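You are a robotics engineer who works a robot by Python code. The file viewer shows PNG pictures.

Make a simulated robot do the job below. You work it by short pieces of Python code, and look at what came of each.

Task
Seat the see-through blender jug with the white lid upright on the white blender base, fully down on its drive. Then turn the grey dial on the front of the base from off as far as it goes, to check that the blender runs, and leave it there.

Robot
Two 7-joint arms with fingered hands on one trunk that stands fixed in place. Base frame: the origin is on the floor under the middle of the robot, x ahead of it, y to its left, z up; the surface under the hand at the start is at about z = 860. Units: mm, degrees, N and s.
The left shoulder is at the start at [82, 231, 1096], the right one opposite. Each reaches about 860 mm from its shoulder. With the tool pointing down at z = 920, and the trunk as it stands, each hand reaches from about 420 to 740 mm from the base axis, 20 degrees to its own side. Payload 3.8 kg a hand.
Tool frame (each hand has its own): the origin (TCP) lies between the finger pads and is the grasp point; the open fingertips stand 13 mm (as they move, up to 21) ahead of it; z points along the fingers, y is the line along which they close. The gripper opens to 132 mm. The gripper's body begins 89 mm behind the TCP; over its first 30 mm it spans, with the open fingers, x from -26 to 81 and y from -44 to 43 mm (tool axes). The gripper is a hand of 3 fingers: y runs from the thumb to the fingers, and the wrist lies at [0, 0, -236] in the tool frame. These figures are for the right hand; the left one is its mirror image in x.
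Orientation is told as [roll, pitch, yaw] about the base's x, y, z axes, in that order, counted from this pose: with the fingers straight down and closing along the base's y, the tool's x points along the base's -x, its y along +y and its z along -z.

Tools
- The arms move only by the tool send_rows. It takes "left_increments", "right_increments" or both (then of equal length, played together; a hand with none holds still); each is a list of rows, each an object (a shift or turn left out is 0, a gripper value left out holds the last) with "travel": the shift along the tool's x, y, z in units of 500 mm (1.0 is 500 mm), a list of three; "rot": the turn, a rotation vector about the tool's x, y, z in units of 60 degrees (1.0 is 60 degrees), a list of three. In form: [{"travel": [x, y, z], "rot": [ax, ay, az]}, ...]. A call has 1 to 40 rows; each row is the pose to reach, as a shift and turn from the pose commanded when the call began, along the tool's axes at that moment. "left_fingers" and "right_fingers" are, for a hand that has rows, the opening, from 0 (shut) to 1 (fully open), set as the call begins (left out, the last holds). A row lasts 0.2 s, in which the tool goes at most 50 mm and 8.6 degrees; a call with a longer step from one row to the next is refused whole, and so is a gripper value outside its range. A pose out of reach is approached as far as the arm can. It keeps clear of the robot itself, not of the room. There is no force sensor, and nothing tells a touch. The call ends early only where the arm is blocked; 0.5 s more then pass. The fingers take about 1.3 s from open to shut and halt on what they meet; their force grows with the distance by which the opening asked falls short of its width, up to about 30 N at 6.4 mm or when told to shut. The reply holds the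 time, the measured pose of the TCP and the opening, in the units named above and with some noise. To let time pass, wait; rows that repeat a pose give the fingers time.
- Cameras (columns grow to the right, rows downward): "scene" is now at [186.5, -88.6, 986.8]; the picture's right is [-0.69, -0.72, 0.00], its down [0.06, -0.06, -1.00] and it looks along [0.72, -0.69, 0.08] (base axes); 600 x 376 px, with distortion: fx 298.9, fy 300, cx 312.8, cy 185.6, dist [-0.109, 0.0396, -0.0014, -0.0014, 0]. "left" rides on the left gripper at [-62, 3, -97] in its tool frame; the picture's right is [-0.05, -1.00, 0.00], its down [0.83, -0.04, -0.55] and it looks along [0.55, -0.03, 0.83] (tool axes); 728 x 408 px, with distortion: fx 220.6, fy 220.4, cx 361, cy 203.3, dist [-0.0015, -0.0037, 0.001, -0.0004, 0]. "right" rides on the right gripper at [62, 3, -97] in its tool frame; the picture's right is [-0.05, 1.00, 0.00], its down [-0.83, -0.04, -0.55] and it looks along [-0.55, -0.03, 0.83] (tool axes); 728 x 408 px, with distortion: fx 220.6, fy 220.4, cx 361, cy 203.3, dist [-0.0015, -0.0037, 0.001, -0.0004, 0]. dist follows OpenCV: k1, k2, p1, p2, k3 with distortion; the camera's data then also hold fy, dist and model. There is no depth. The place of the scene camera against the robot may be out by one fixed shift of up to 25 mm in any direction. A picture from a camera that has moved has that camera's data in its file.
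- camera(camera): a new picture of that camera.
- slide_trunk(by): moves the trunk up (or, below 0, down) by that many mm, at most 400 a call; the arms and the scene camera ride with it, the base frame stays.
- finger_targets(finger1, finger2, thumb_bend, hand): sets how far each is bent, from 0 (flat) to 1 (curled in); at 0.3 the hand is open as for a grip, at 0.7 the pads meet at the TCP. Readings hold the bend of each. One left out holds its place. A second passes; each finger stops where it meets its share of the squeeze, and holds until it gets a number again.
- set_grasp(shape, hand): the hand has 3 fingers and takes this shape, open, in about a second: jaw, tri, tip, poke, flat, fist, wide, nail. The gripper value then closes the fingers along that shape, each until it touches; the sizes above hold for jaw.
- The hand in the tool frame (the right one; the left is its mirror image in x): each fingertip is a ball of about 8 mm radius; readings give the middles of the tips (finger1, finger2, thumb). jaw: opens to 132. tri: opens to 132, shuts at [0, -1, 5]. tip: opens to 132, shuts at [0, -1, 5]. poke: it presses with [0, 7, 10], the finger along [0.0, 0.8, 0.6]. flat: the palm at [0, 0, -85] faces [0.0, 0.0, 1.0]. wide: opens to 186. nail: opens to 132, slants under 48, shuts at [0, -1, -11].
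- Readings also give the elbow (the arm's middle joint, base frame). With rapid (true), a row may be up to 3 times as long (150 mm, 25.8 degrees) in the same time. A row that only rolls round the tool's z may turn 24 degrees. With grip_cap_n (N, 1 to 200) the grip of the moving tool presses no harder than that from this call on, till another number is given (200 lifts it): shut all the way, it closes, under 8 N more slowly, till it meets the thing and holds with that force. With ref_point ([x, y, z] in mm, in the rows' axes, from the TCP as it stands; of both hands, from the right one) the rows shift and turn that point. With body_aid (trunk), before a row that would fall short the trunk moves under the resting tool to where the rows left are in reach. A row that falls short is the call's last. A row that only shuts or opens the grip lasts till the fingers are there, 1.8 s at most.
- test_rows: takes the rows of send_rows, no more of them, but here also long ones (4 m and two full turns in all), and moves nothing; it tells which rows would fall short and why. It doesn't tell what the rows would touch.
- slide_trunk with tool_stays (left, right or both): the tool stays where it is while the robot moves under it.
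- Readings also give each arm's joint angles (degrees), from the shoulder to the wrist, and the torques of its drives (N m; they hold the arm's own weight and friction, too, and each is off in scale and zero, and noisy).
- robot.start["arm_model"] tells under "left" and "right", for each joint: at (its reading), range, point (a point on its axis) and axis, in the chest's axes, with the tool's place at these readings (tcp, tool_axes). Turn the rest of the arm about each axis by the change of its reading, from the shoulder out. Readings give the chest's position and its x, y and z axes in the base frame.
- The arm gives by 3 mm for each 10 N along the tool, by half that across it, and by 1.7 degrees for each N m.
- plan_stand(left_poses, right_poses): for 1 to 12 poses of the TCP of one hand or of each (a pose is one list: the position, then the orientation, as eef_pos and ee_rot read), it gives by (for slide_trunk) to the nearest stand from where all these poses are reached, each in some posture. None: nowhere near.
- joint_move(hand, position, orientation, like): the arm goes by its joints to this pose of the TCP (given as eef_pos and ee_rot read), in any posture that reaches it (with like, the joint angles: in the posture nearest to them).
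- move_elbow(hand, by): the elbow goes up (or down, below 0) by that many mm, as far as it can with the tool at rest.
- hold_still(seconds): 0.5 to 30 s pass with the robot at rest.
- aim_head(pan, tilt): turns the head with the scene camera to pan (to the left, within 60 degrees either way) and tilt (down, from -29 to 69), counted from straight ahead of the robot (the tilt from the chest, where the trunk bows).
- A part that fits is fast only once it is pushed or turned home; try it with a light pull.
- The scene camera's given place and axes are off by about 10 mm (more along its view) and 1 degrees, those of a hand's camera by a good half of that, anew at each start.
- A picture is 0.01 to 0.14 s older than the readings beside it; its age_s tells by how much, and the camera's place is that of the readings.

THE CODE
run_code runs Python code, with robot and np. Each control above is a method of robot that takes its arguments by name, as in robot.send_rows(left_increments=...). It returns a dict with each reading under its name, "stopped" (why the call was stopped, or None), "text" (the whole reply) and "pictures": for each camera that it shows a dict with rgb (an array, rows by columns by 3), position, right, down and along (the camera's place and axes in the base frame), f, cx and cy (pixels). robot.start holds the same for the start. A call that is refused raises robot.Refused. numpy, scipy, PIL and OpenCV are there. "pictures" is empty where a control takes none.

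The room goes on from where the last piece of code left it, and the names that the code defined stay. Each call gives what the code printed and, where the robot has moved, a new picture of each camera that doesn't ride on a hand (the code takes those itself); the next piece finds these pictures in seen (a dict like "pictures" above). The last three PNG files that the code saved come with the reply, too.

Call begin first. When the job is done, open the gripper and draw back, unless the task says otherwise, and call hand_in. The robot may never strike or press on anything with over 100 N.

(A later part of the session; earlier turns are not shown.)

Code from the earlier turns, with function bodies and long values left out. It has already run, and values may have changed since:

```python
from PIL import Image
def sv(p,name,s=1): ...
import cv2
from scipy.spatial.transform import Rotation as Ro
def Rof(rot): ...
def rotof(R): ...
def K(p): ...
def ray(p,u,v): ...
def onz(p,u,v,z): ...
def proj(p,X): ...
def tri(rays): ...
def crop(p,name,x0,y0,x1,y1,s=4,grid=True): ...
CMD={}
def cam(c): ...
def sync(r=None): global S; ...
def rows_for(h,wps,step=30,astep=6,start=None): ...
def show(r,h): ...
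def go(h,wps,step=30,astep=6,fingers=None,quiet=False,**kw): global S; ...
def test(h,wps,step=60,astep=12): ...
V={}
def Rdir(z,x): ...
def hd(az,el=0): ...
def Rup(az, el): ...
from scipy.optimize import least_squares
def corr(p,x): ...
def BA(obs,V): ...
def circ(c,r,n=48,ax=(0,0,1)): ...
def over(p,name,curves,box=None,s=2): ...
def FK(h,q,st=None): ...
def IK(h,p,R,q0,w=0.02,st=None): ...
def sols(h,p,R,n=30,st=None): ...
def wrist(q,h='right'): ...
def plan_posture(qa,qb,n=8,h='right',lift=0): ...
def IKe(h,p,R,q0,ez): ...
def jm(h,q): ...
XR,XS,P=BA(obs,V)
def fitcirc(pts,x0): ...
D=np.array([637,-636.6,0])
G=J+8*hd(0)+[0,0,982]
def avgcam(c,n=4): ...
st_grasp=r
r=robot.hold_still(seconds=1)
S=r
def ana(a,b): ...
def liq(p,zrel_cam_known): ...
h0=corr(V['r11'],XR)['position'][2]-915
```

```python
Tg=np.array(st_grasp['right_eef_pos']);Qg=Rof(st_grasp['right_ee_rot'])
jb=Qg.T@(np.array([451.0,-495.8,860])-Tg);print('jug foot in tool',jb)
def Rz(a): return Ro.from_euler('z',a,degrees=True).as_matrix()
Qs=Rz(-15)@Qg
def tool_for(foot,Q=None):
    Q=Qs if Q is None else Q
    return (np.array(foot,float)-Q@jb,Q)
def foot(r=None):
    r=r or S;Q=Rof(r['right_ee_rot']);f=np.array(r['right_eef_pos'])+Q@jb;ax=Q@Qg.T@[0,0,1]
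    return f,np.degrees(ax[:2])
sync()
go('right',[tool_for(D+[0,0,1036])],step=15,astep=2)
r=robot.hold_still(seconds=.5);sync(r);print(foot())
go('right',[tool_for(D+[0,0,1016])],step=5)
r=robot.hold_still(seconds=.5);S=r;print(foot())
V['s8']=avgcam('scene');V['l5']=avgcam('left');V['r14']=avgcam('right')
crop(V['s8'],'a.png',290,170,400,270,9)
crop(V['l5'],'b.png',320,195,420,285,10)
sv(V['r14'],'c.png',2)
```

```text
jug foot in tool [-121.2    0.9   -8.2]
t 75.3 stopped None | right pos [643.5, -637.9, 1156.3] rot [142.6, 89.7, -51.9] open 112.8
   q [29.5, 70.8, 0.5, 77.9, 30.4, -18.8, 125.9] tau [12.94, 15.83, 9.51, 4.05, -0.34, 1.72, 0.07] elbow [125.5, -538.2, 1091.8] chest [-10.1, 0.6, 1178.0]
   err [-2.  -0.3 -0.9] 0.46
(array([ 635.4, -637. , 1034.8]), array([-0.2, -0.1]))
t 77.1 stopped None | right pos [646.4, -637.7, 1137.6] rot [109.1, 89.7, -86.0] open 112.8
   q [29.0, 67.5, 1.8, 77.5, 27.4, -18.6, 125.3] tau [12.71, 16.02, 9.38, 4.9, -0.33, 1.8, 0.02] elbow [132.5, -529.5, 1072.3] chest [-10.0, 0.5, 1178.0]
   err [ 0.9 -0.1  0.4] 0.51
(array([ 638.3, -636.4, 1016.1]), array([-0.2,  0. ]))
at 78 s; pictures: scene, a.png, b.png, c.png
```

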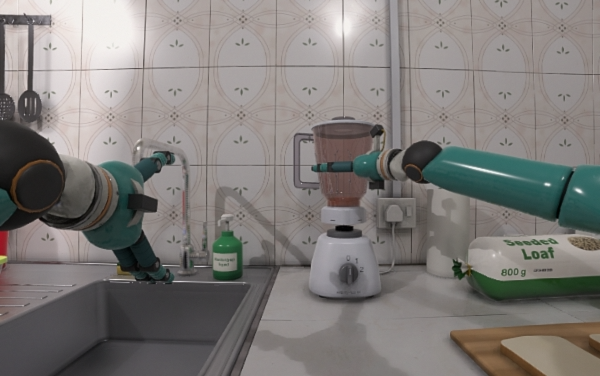

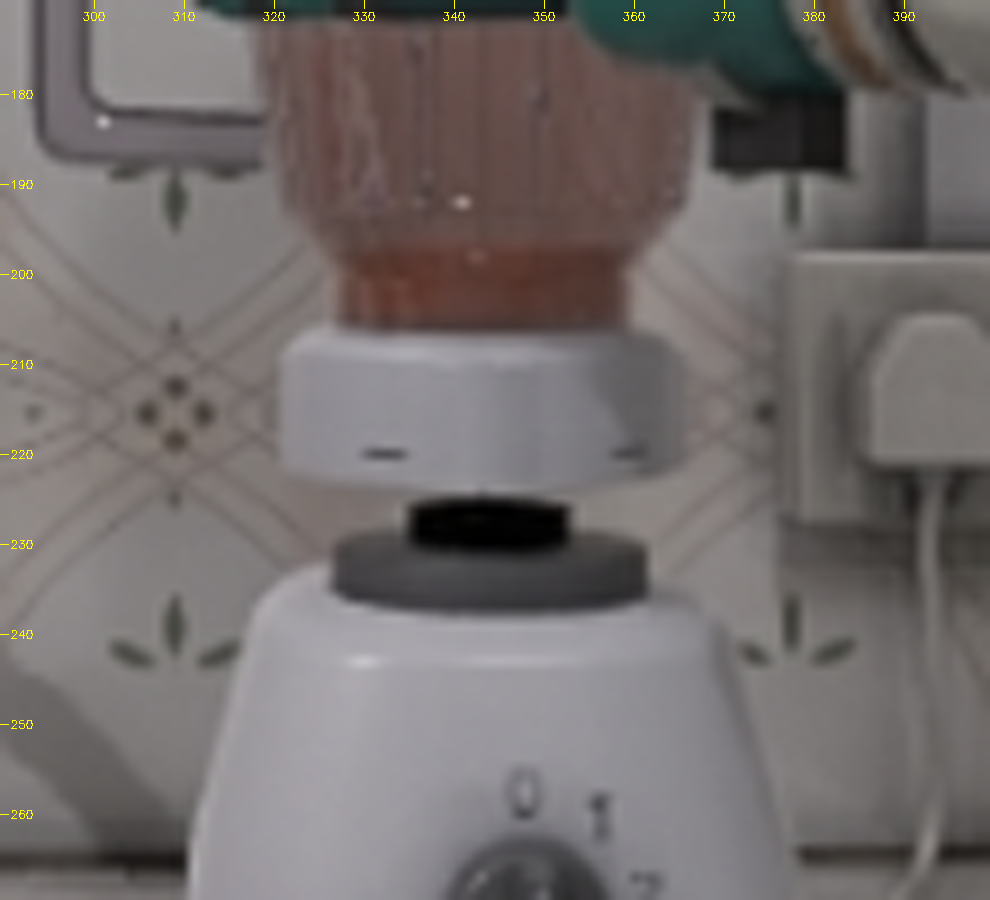

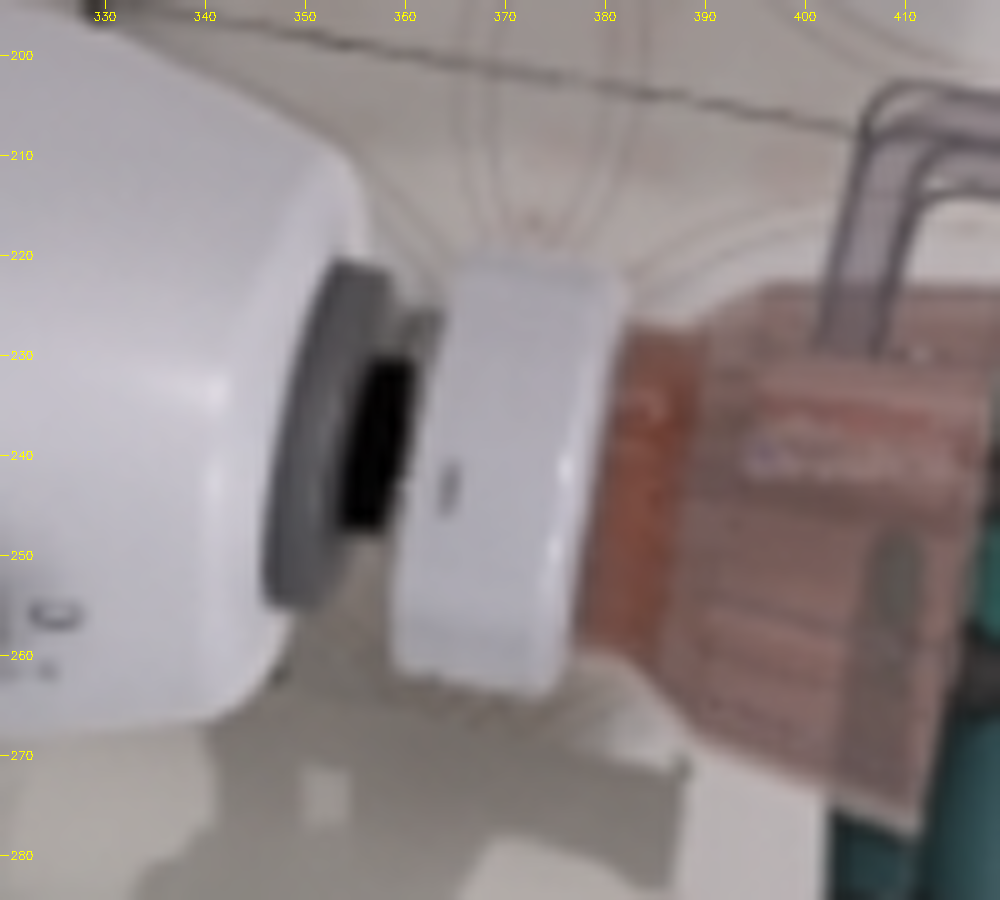

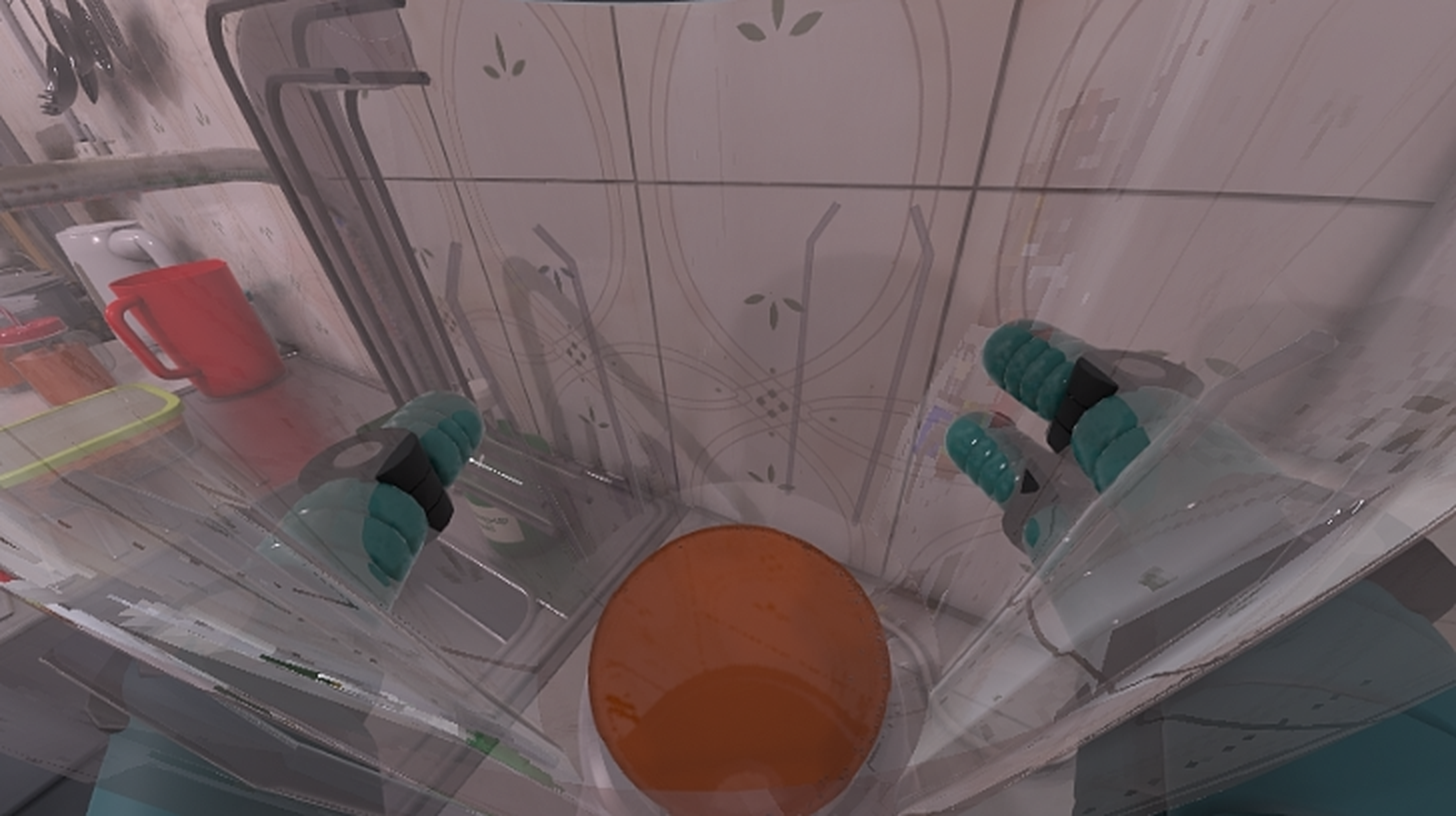

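```python
def rect(p,c,w=75,z0=965,z1=1085,s=6):
    c=np.array(c,float);d=c-p['position'];d[2]=0;d/=np.linalg.norm(d);rt=np.array([d[1],-d[0],0])
    a=np.arange(-w*s,w*s+1)/s;z=z1-np.arange(0,(z1-z0)*s+1)/s
    A,Z=np.meshgrid(a,z);X=np.stack([c[0]+A*rt[0],c[1]+A*rt[1],Z],-1).reshape(-1,3)
    uv=proj(p,X).reshape(A.shape+(2,)).astype(np.float32)
    return cv2.remap(p['rgb'],uv[...,0],uv[...,1],cv2.INTER_CUBIC),a,z,rt
def anchor(p,uv):  # turn the camera so that the drive's top lands on uv
    x=least_squares(lambda x:proj(corr(p,np.r_[0,0,0,x,0]),D+[0,0,999])[0]-uv,[0,0]).x
    return corr(p,np.r_[0,0,0,x,0])
def sym(im,a,z,zz,r,hw=6):
    row=im[(np.abs(z-zz)<2)].astype(float).mean(0);g=np.linalg.norm(np.gradient(row,axis=0),axis=1);o=[]
    for sgn in (-1,1):
        m=np.abs(a-sgn*r)<hw;w=np.clip(g[m]-0.5*g[m].max(),0,None);o.append((a[m]*w).sum()/w.sum())
    return round((o[0]+o[1])/2,2),round((o[1]-o[0])/2,2)
def check(ps,pl,zf,name='a.png'):
    out=[]
    for p in (ps,pl):
        im,a,z,rt=rect(p,D);print('right dir',np.round(rt,2).tolist(),'disc',sym(im,a,z,989,40.5),'drive',sym(im,a,z,1000,20),'collar',sym(im,a,z,zf+15,51),'neck',sym(im,a,z,zf+40,38),'body',sym(im,a,z,zf+66,53))
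        im=im.copy()
        for zz in range(970,1085,10):
            y=int((z[0]-zz)*6);cv2.line(im,(0,y),(15,y),(255,255,0),1);cv2.putText(im,str(zz),(18,y+4),0,.4,(255,255,0),1)
        im[::4,im.shape[1]//2]=(255,255,0);out.append(im)
    Image.fromarray(np.hstack(out)).save(name)
check(anchor(V['s8'],(343.95,227.5)),anchor(V['l5'],(357.3,239.05)),1016)
```

```text
right dir [-0.78, -0.63, 0.0] disc (np.float64(0.01), np.float64(40.71)) drive (np.float64(-0.47), np.float64(20.69)) collar (np.float64(-2.6), np.float64(52.3)) neck (np.float64(-1.81), np.float64(37.23)) body (np.float64(-2.35), np.float64(52.26))
right dir [-1.0, -0.04, 0.0] disc (np.float64(-0.16), np.float64(40.01)) drive (np.float64(-0.08), np.float64(20.01)) collar (np.float64(-1.59), np.float64(50.12)) neck (np.float64(-1.23), np.float64(36.64)) body (np.float64(-2.01), np.float64(51.42))
at 78 s; pictures: a.png
```

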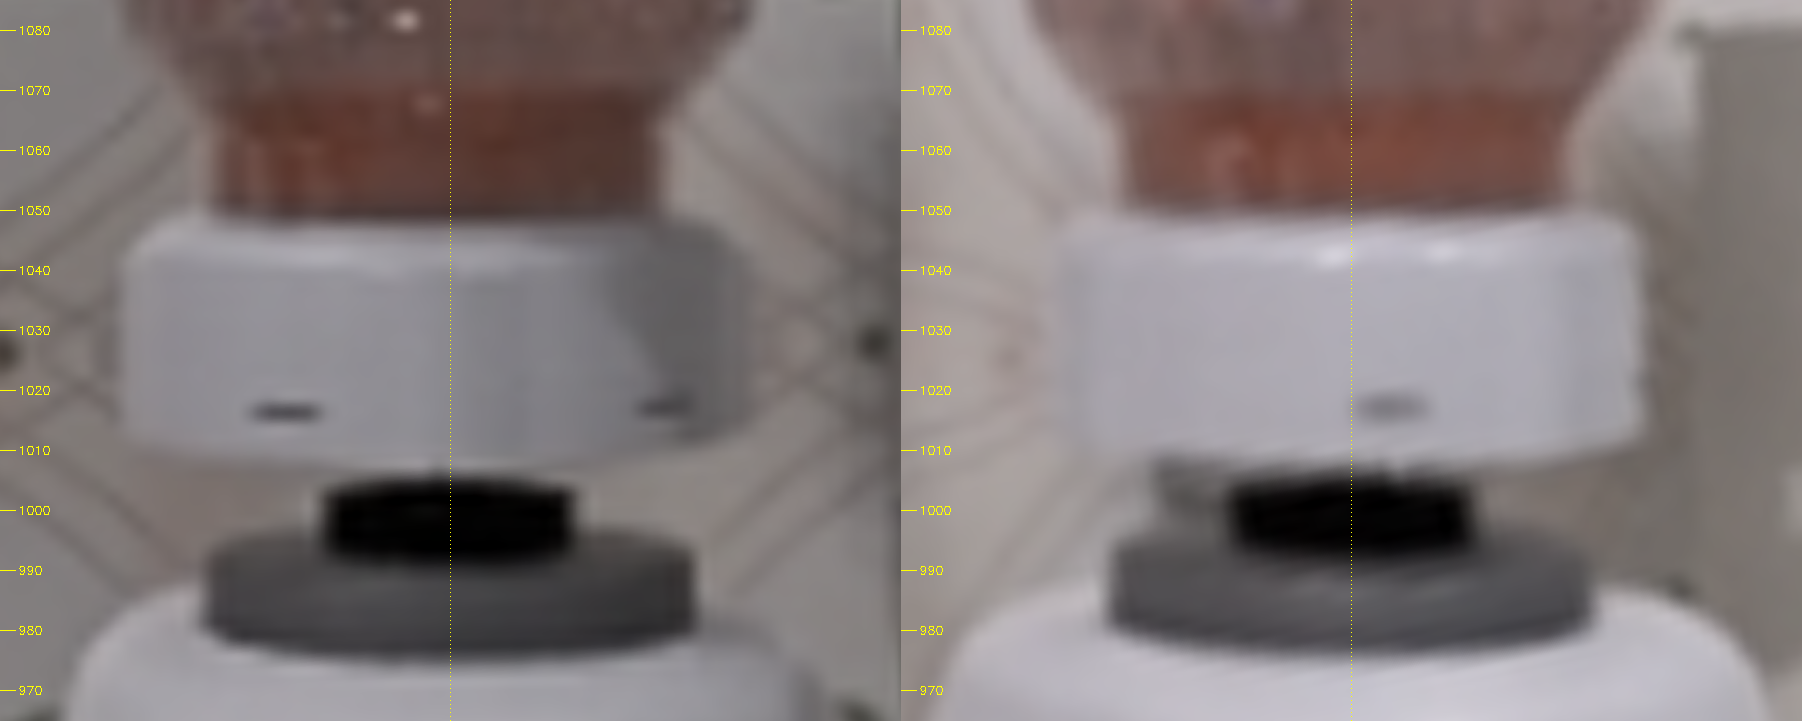

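```python
Dc=D+[-1.3,-1.4,0]
go('right',[tool_for(Dc+[0,0,1001])],step=3)
r=robot.hold_still(seconds=.5);S=r;print(foot())
V['s9']=avgcam('scene');V['l6']=avgcam('left')
check(anchor(V['s9'],(343.95,227.5)),anchor(V['l6'],(357.3,239.05)),1001)
```

```text
t 79.2 stopped None | right pos [644.7, -637.6, 1122.4] rot [42.6, 89.4, -152.4] open 112.7
   q [28.0, 67.4, 0.3, 77.0, 24.6, -17.2, 128.4] tau [12.96, 15.48, 9.02, 4.43, -0.17, 1.64, 0.01] elbow [129.1, -529.4, 1069.4] chest [-10.1, -0.5, 1179.0]
   err [0.5 1.4 0.2] 0.5
(array([ 635.1, -636.9, 1000.9]), array([0.4, 0.2]))
right dir [-0.78, -0.63, 0.0] disc (np.float64(0.02), np.float64(40.71)) drive (np.float64(-1.61), np.float64(17.86)) collar (np.float64(1.07), np.float64(53.02)) neck (np.float64(0.62), np.float64(37.07)) body (np.float64(-0.13), np.float64(52.62))
right dir [-1.0, -0.04, 0.0] disc (np.float64(-0.34), np.float64(40.01)) drive (np.float64(-1.57), np.float64(17.74)) collar (np.float64(0.44), np.float64(50.62)) neck (np.float64(1.25), np.float64(36.54)) body (np.float64(1.94), np.float64(52.98))
at 80 s; pictures: scene, a.png
```

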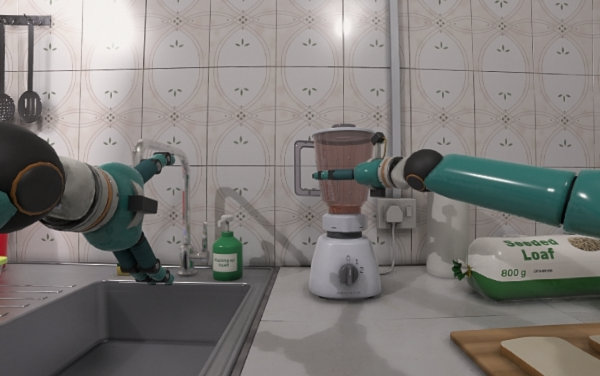

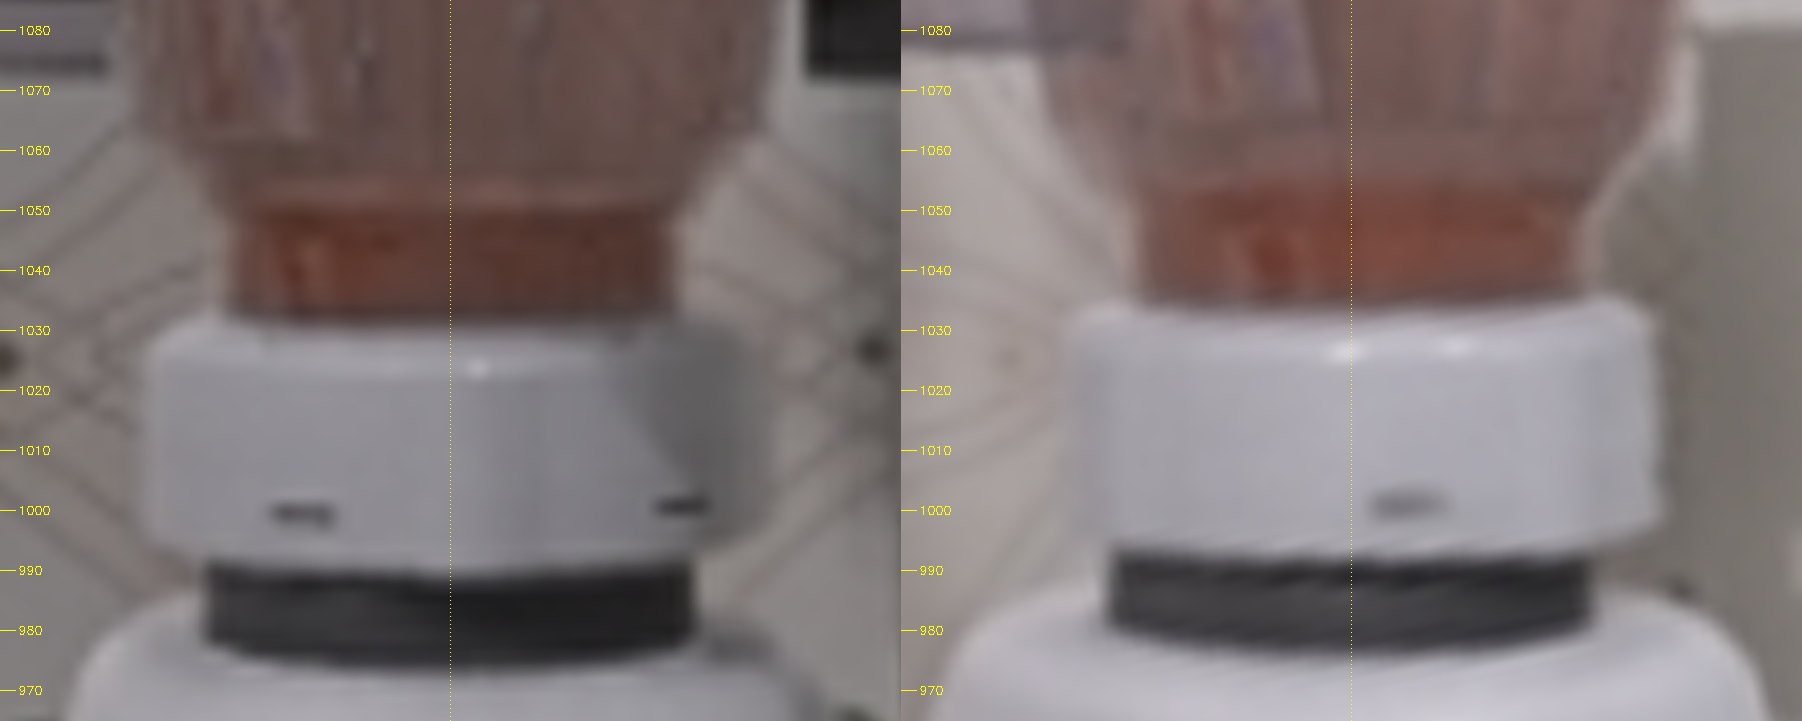

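```python
Dc=D+[-0.5,-1.4,0]
for z in [997,993,990,987,985]:
    r=go('right',[tool_for(Dc+[0,0,z])],step=2,quiet=True)
    f,t=foot();print(z,f,t,r['right_joint torques'],r['right_opening'],r['stopped'])
    if r['right_joint torques'][5]<0.9 or f[2]-z>2.5: print('touch');break
V['s10']=avgcam('scene');V['l7']=avgcam('left')
check(anchor(V['s10'],(343.95,227.5)),anchor(V['l7'],(357.3,239.05)),f[2])
```

```text
997 [ 635.8 -637.2  997.5] [0.4 0.2] [13.64, 15.84, 9.62, 4.69, -0.33, 1.77, 0.09] 112.7 None
993 [ 636.2 -638.4  992.7] [0.3 0.2] [14.13, 15.78, 9.03, 4.52, -0.27, 1.89, -0.02] 112.7 None
990 [ 635.7 -637.2  990.5] [0.3 0.2] [13.32, 16.33, 9.02, 4.93, -0.22, 1.75, 0.06] 112.7 None
987 [ 635.5 -637.   987.2] [0.3 0.2] [12.85, 15.34, 9.58, 4.48, -0.26, 1.8, 0.03] 112.7 None
985 [ 635.6 -638.6  985.5] [0.2 0.2] [13.04, 15.61, 8.99, 5.18, -0.26, 1.73, 0.07] 112.7 None
right dir [-0.78, -0.63, 0.0] disc (np.float64(-3.47), np.float64(41.34)) drive (np.float64(3.09), np.float64(21.99)) collar (np.float64(1.24), np.float64(52.64)) neck (np.float64(0.24), np.float64(37.26)) body (np.float64(0.16), np.float64(52.44))
right dir [-1.0, -0.04, 0.0] disc (np.float64(-1.15), np.float64(39.91)) drive (np.float64(-2.6), np.float64(21.72)) collar (np.float64(-1.11), np.float64(51.85)) neck (np.float64(1.39), np.float64(37.47)) body (np.float64(0.0), np.float64(52.03))
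at 83 s; pictures: scene, a.png
```

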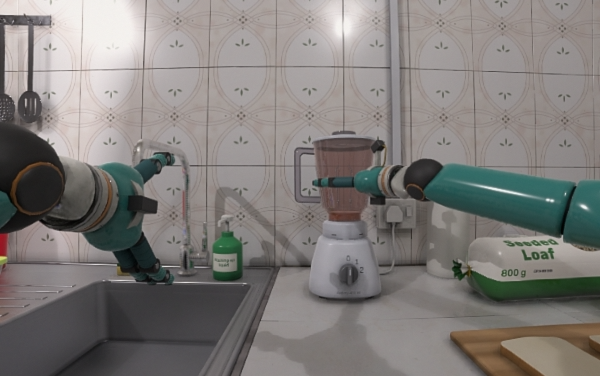

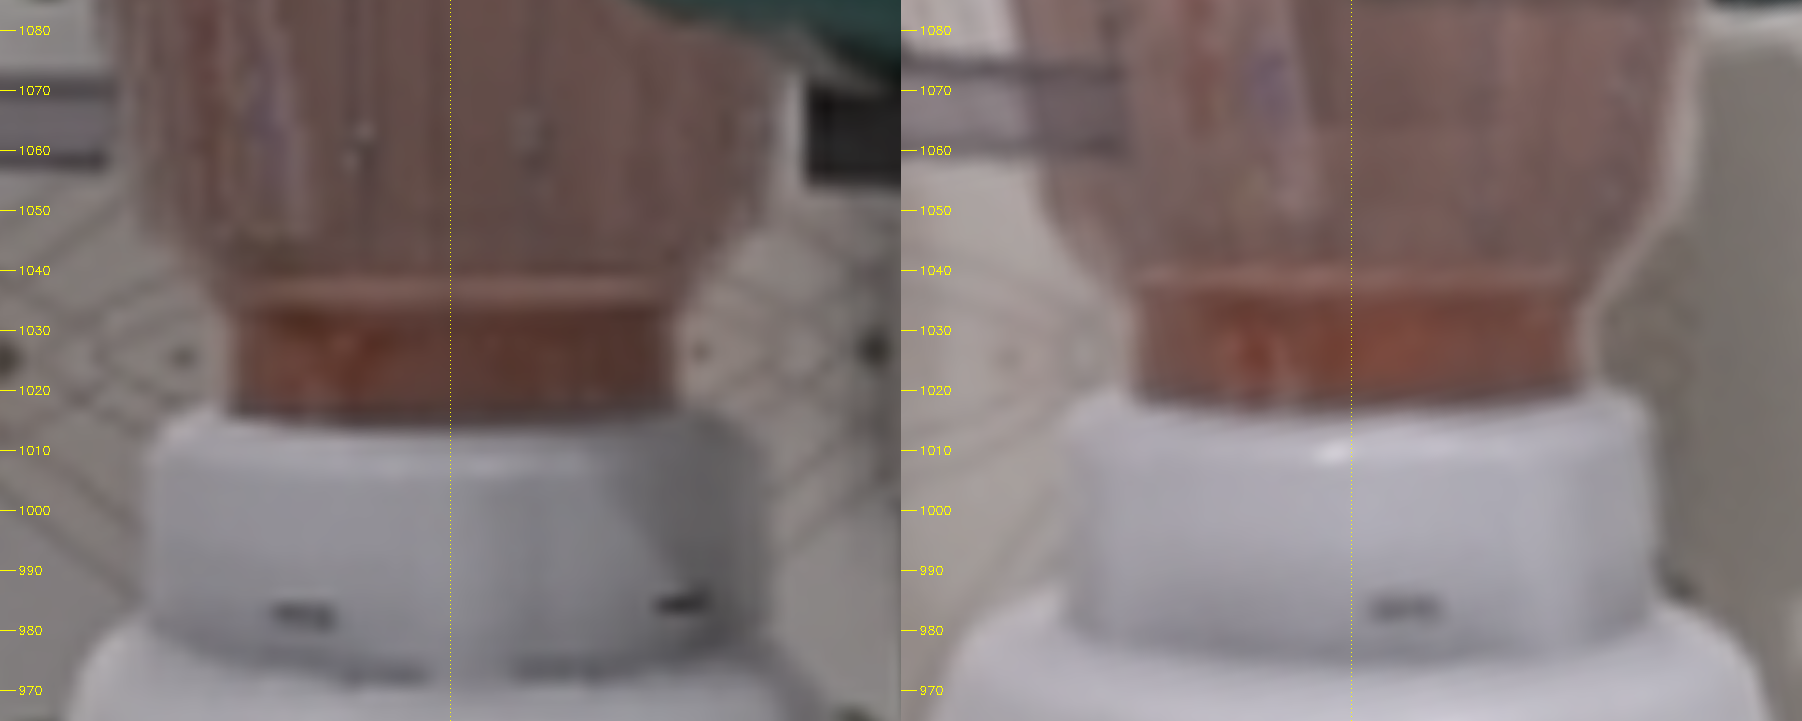

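```python
for z in [983.5,982,980.5,979,977.5]:
    r=go('right',[tool_for(Dc+[0,0,z])],step=2,quiet=True)
    f,t=foot();print(z,f,t,r['right_joint torques'],r['right_opening'],r['stopped'])
    if r['right_joint torques'][5]<0.1 or f[2]-z>3: print('touch');break
V['s11']=avgcam('scene');V['l8']=avgcam('left');V['r15']=avgcam('right')
check(anchor(V['s11'],(343.95,227.5)),anchor(V['l8'],(357.3,239.05)),f[2])
```

```text
983.5 [ 636.1 -637.9  984.4] [0.3 0.2] [13.11, 15.5, 8.68, 4.32, -0.22, 1.66, -0.02] 112.7 None
982 [ 635.9 -637.7  984.3] [0.2 0.2] [11.89, 14.47, 8.09, 4.39, -0.19, 1.54, 0.03] 112.7 None
980.5 [ 634.9 -637.9  983.8] [0.2 0.3] [8.64, 12.33, 4.72, 2.71, 0.21, 0.41, 0.04] 112.7 None
touch
right dir [-0.78, -0.63, 0.0] disc (np.float64(-3.53), np.float64(38.6)) drive (np.float64(2.13), np.float64(21.75)) collar (np.float64(-0.07), np.float64(52.62)) neck (np.float64(-0.43), np.float64(36.88)) body (np.float64(0.33), np.float64(52.67))
right dir [-1.0, -0.05, 0.0] disc (np.float64(-2.89), np.float64(40.3)) drive (np.float64(-1.35), np.float64(21.73)) collar (np.float64(-2.14), np.float64(51.76)) neck (np.float64(0.09), np.float64(36.62)) body (np.float64(-0.67), np.float64(51.85))
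at 85 s; pictures: scene, a.png
```

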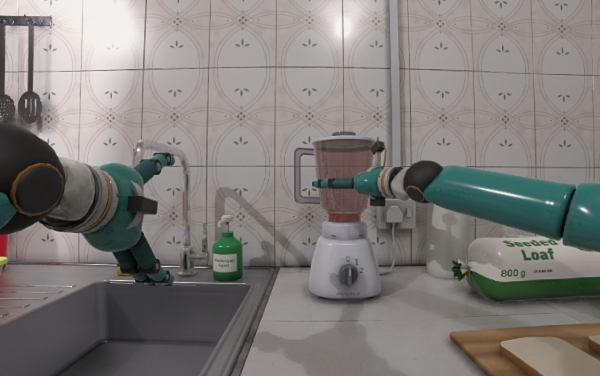

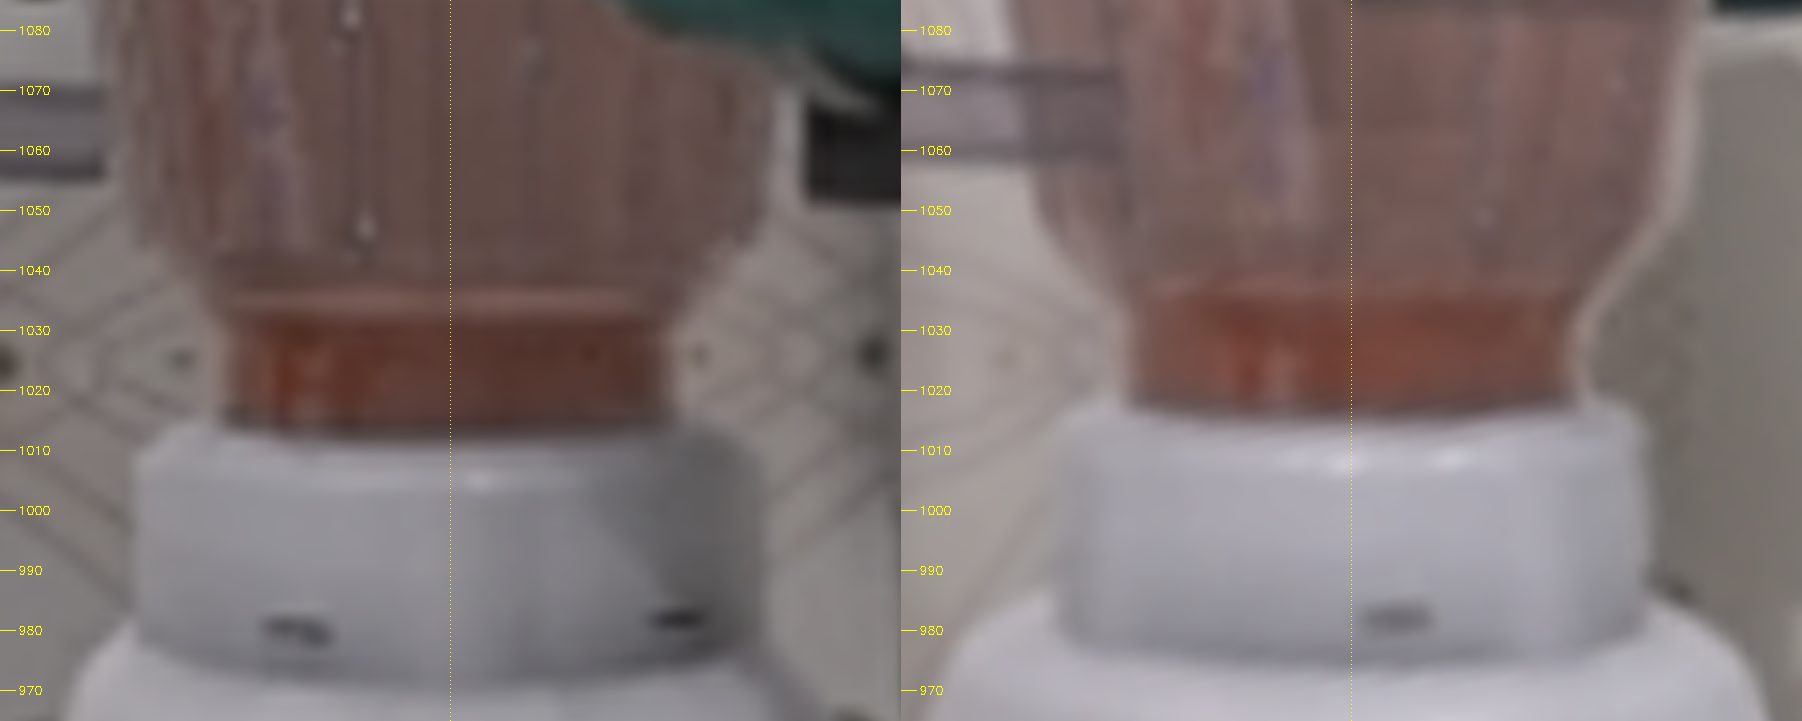

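```python
for z in [978.5,977]:
    r=go('right',[tool_for(Dc+[0,0,z])],step=2,quiet=True)
    f,t=foot();print(z,f,t,r['right_joint torques'],r['right_opening'],r['stopped'])
r=go('right',[tool_for(Dc+[0,0,981.5])],step=2,quiet=True);f,t=foot();print(f,t,r['right_joint torques'])
r=go('right',[tool_for(Dc+[0,0,981.5])],fingers=0.72);
r=go('right',[tool_for(Dc+[0,0,981.5])],fingers=1.0);
r=robot.hold_still(seconds=.7);S=r;show(r,'right')
V['s12']=avgcam('scene');V['l9']=avgcam('left');V['r16']=avgcam('right')
check(anchor(V['s12'],(343.95,227.5)),anchor(V['l9'],(357.3,239.05)),984)
sv(V['r16'],'b.png',2)
```

```text
978.5 [ 635.  -637.9  983.8] [0.1 0.3] [6.79, 10.32, 3.82, 2.45, 0.18, 0.12, 0.03] 112.7 None
977 [ 635.4 -638.1  983.7] [0.1 0.4] [6.91, 10.22, 2.74, 1.95, 0.31, -0.24, -0.05] 112.7 None
[ 635.  -637.4  983.7] [0.3 0.2] [8.85, 12.5, 5.46, 3.18, 0.01, 0.38, 0.0]
t 88.2 stopped None | right pos [644.1, -637.5, 1104.4] rot [38.8, 89.4, -156.3] open 133.0
   q [27.2, 64.9, 1.1, 76.1, 23.3, -15.7, 127.3] tau [10.68, 13.11, 6.61, 3.52, -0.07, 0.71, 0.03] elbow [122.9, -523.6, 1058.1] chest [-11.5, 0.5, 1178.7]
   err [-0.9  1.5  1.7] 0.57
t 89.2 stopped None | right pos [644.3, -637.5, 1104.4] rot [37.2, 89.5, -157.7] open 186.1
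   q [27.2, 64.9, 1.1, 76.1, 23.3, -15.8, 127.3] tau [10.02, 13.36, 6.28, 3.21, -0.02, 0.72, 0.05] elbow [122.9, -523.6, 1058.1] chest [-11.5, 0.5, 1178.7]
   err [-0.7  1.5  1.7] 0.36
t 89.9 stopped None | right pos [644.3, -637.4, 1104.4] rot [37.4, 89.4, -157.6] open 185.5
   q [27.2, 64.9, 1.1, 76.1, 23.3, -15.8, 127.3] tau [9.74, 13.52, 6.46, 3.33, -0.01, 0.71, 0.01] elbow [122.9, -523.6, 1058.1] chest [-11.5, 0.5, 1178.7]
right dir [-0.78, -0.63, 0.0] disc (np.float64(-1.82), np.float64(38.09)) drive (np.float64(3.12), np.float64(19.96)) collar (np.float64(-0.25), np.float64(52.6)) neck (np.float64(-0.67), np.float64(36.8)) body (np.float64(1.37), np.float64(53.9))
right dir [-1.0, -0.04, 0.0] disc (np.float64(-2.85), np.float64(39.95)) drive (np.float64(0.08), np.float64(19.45)) collar (np.float64(-1.34), np.float64(50.58)) neck (np.float64(-0.11), np.float64(36.52)) body (np.float64(-0.65), np.float64(51.96))
at 90 s; pictures: scene, a.png, b.png
```

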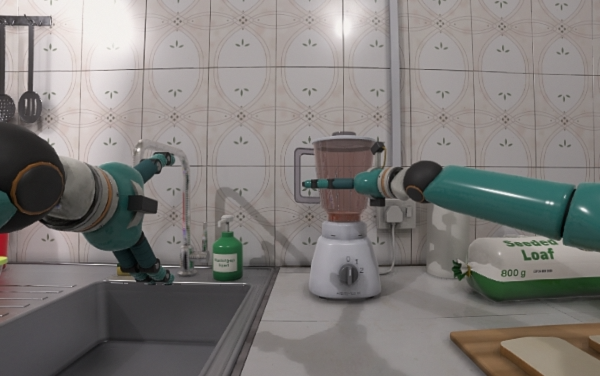

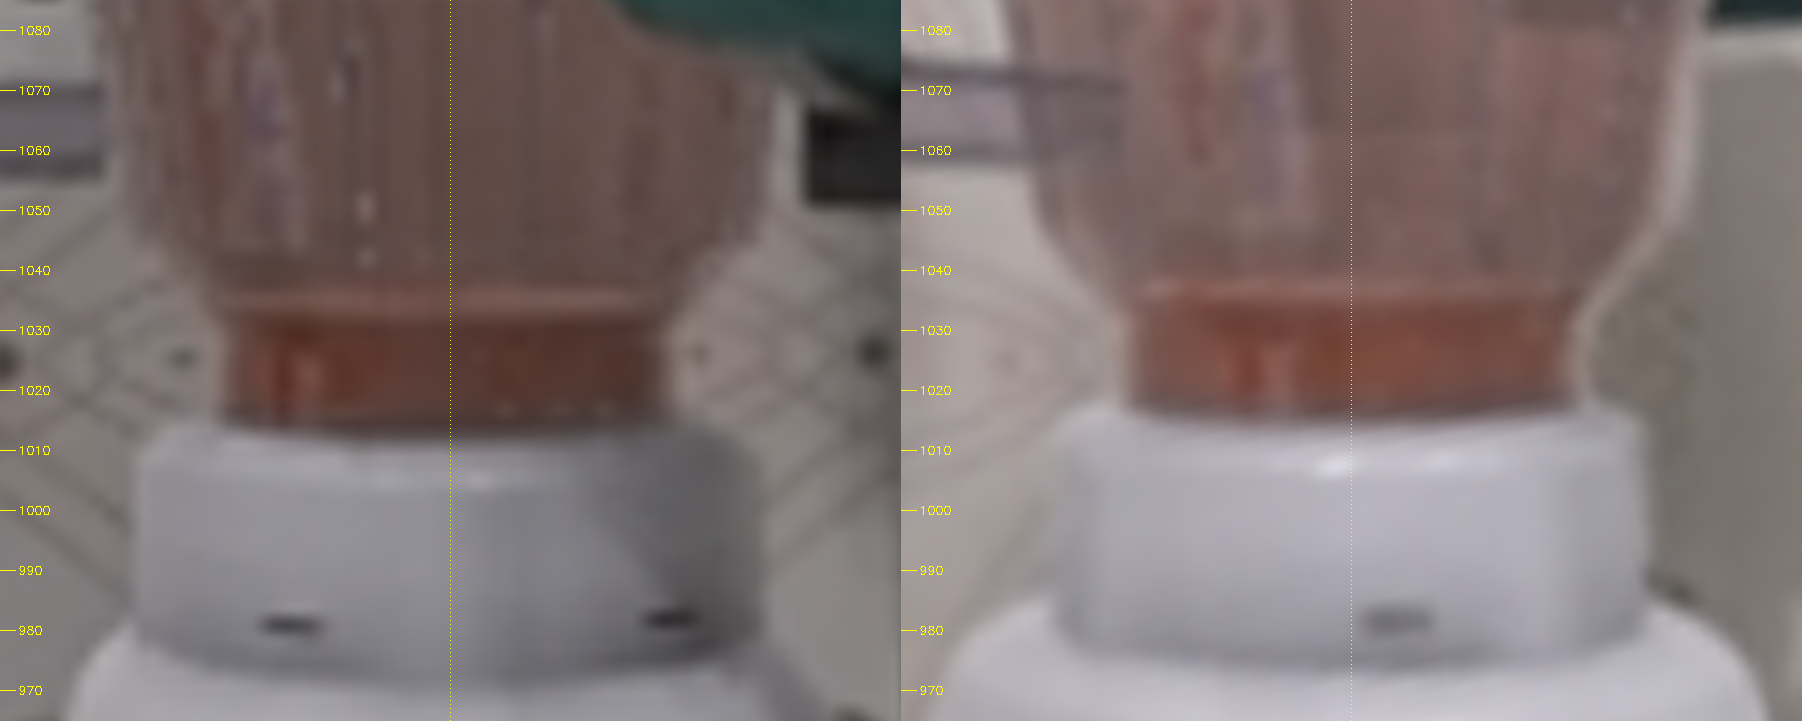

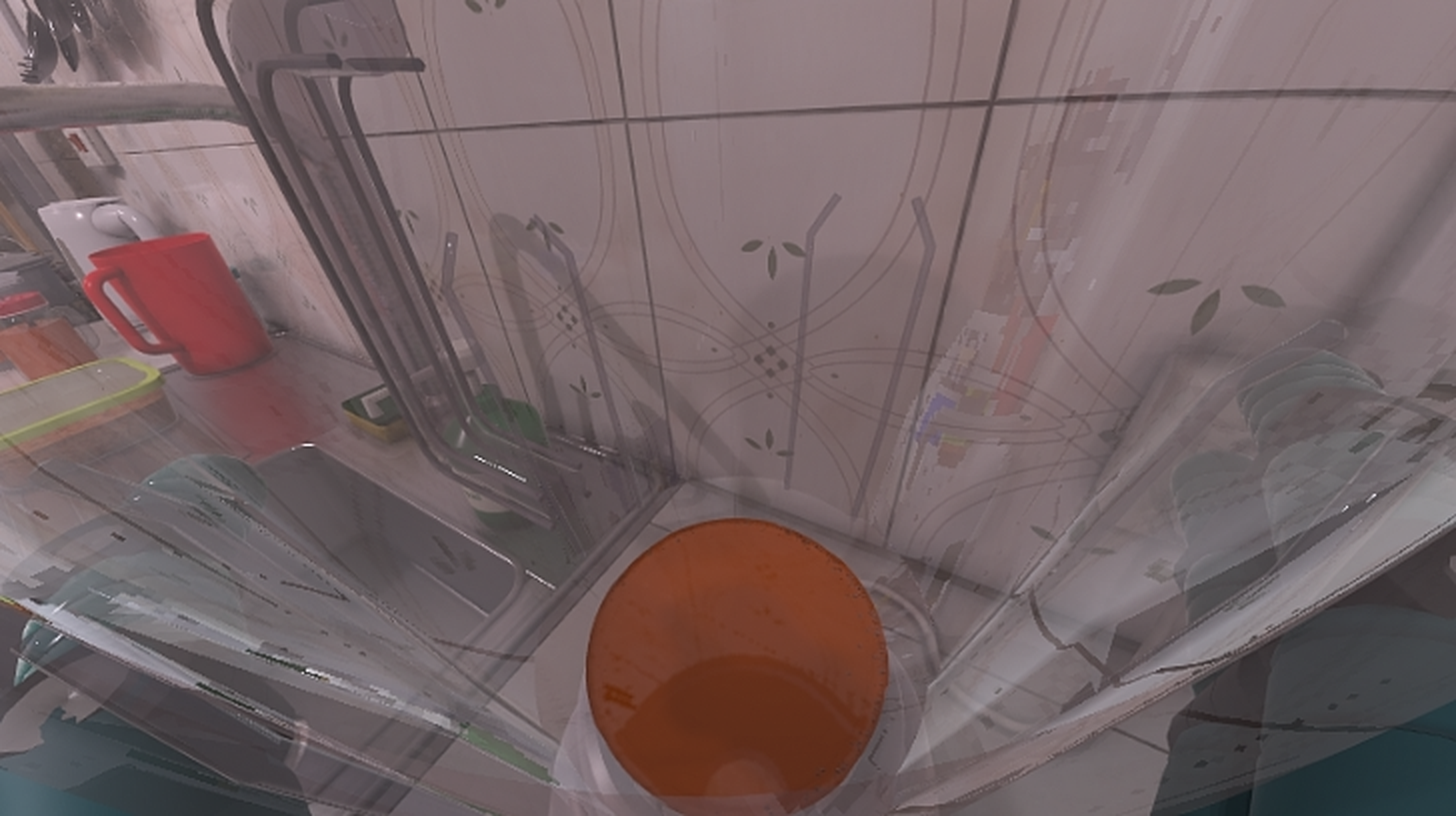

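```python
sync()
p0=CMD['right'][0]
go('right',[(p0-110*hd(-15),Rup(-15,0))],step=15)
V['r17']=avgcam('right')
go('right',[(np.array([500,-520,1070.]),Rup(-30,-5))],step=20,astep=3)
V['r18']=avgcam('right');sv(V['r18'],'a.png',2)
C={k:corr(V[k],XR) for k in V if k[0]=='r'}
print('bar tip top',tri([ray(C['r4'],364.6,260.8),ray(C['r6'],393.3,392),ray(C['r3'],357.8,130.5)]))
print('knob rim top front',tri([ray(C['r4'],365,251),ray(C['r1'],365.3,141.8),ray(C['r3'],358,123.8)]))
```

```text
t 92.5 stopped None | right pos [538.1, -609.8, 1103.0] rot [128.7, 89.8, -66.4] open 185.5
   q [2.8, 59.7, 21.9, 102.4, 20.2, -24.4, 129.0] tau [6.41, 11.78, 6.77, 3.84, -0.13, 0.63, 0.05] elbow [25.2, -524.9, 1021.5] chest [-11.9, 0.3, 1178.4]
   err [ 0.2 -0.8 -1.3] 0.22
t 94.8 stopped None | right pos [501.9, -523.5, 1066.7] rot [-1.3, 85.0, 148.7] open 185.5
   q [8.7, 39.4, 16.0, 124.6, -7.8, -58.6, 133.0] tau [6.23, 7.87, 4.61, 4.33, -0.37, 0.69, 0.0] elbow [47.9, -452.0, 931.2] chest [-13.4, 0.2, 1179.5]
   err [ 1.9 -3.5 -3.3] 0.11
bar tip top (array([ 564.2, -564.5,  931.5]), [0.6433063661329341, 1.6274183592899127, 1.668663428011892])
knob rim top front (array([ 573.5, -574.1,  932.5]), [0.3826497359278524, 0.19934255198307413, 0.24315546153585563])
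at 95 s; pictures: scene, a.png
```

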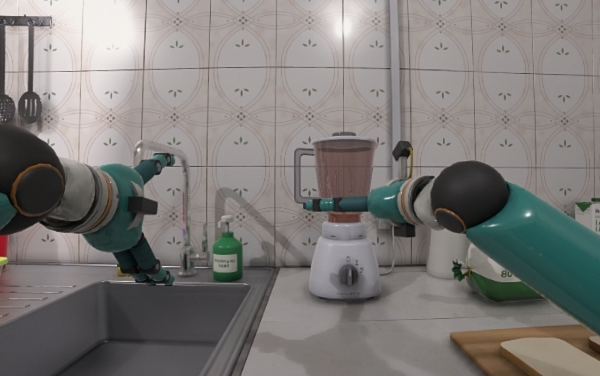

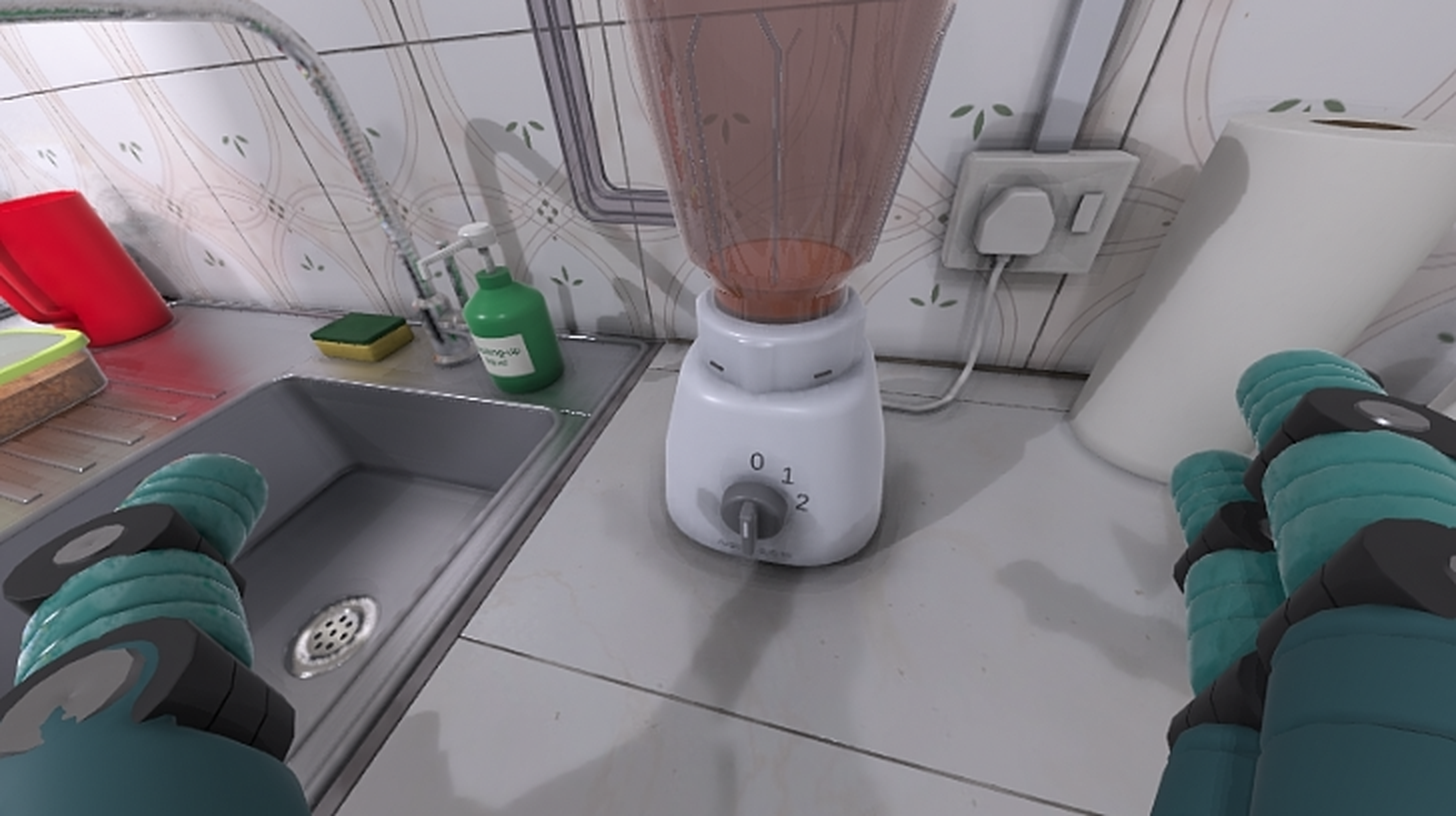

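```python
for sh in ['tri','tip','jaw']:
    r=robot.set_grasp(shape=sh,hand='right');sync(r)
    r=go('right',CMD['right'],fingers=0.32,quiet=True);r=robot.hold_still(seconds=.6);S=r
    print(sh,r['right_opening'],r['right_bend'],r['right_fingertips']);V['h'+sh]=cam('right')
Image.fromarray(np.vstack([V['h'+s]['rgb'][120:,120:620] for s in ['tri','tip','jaw']])).save('a.png')
crop(V['r18'],'b.png',340,210,420,295,10)
crop(V['s12'],'c.png',325,245,375,300,14)
```

```text
tri 42.7 [0.57, 0.57, 0.57] [[11.8, 29.2, 5.1], [-12.6, 29.6, 4.6], [-0.4, -30.0, 3.7]]
tip 41.0 [0.57, 0.58, 0.58] [[11.5, 28.9, 4.8], [-12.3, 29.1, 4.5], [-0.1, -30.1, 4.2]]
jaw 41.8 [0.57, 0.57, 0.57] [[11.9, 28.8, 4.7], [-12.2, 28.7, 5.6], [0.4, -29.9, 3.7]]
at 106 s; pictures: scene, a.png, b.png, c.png
```

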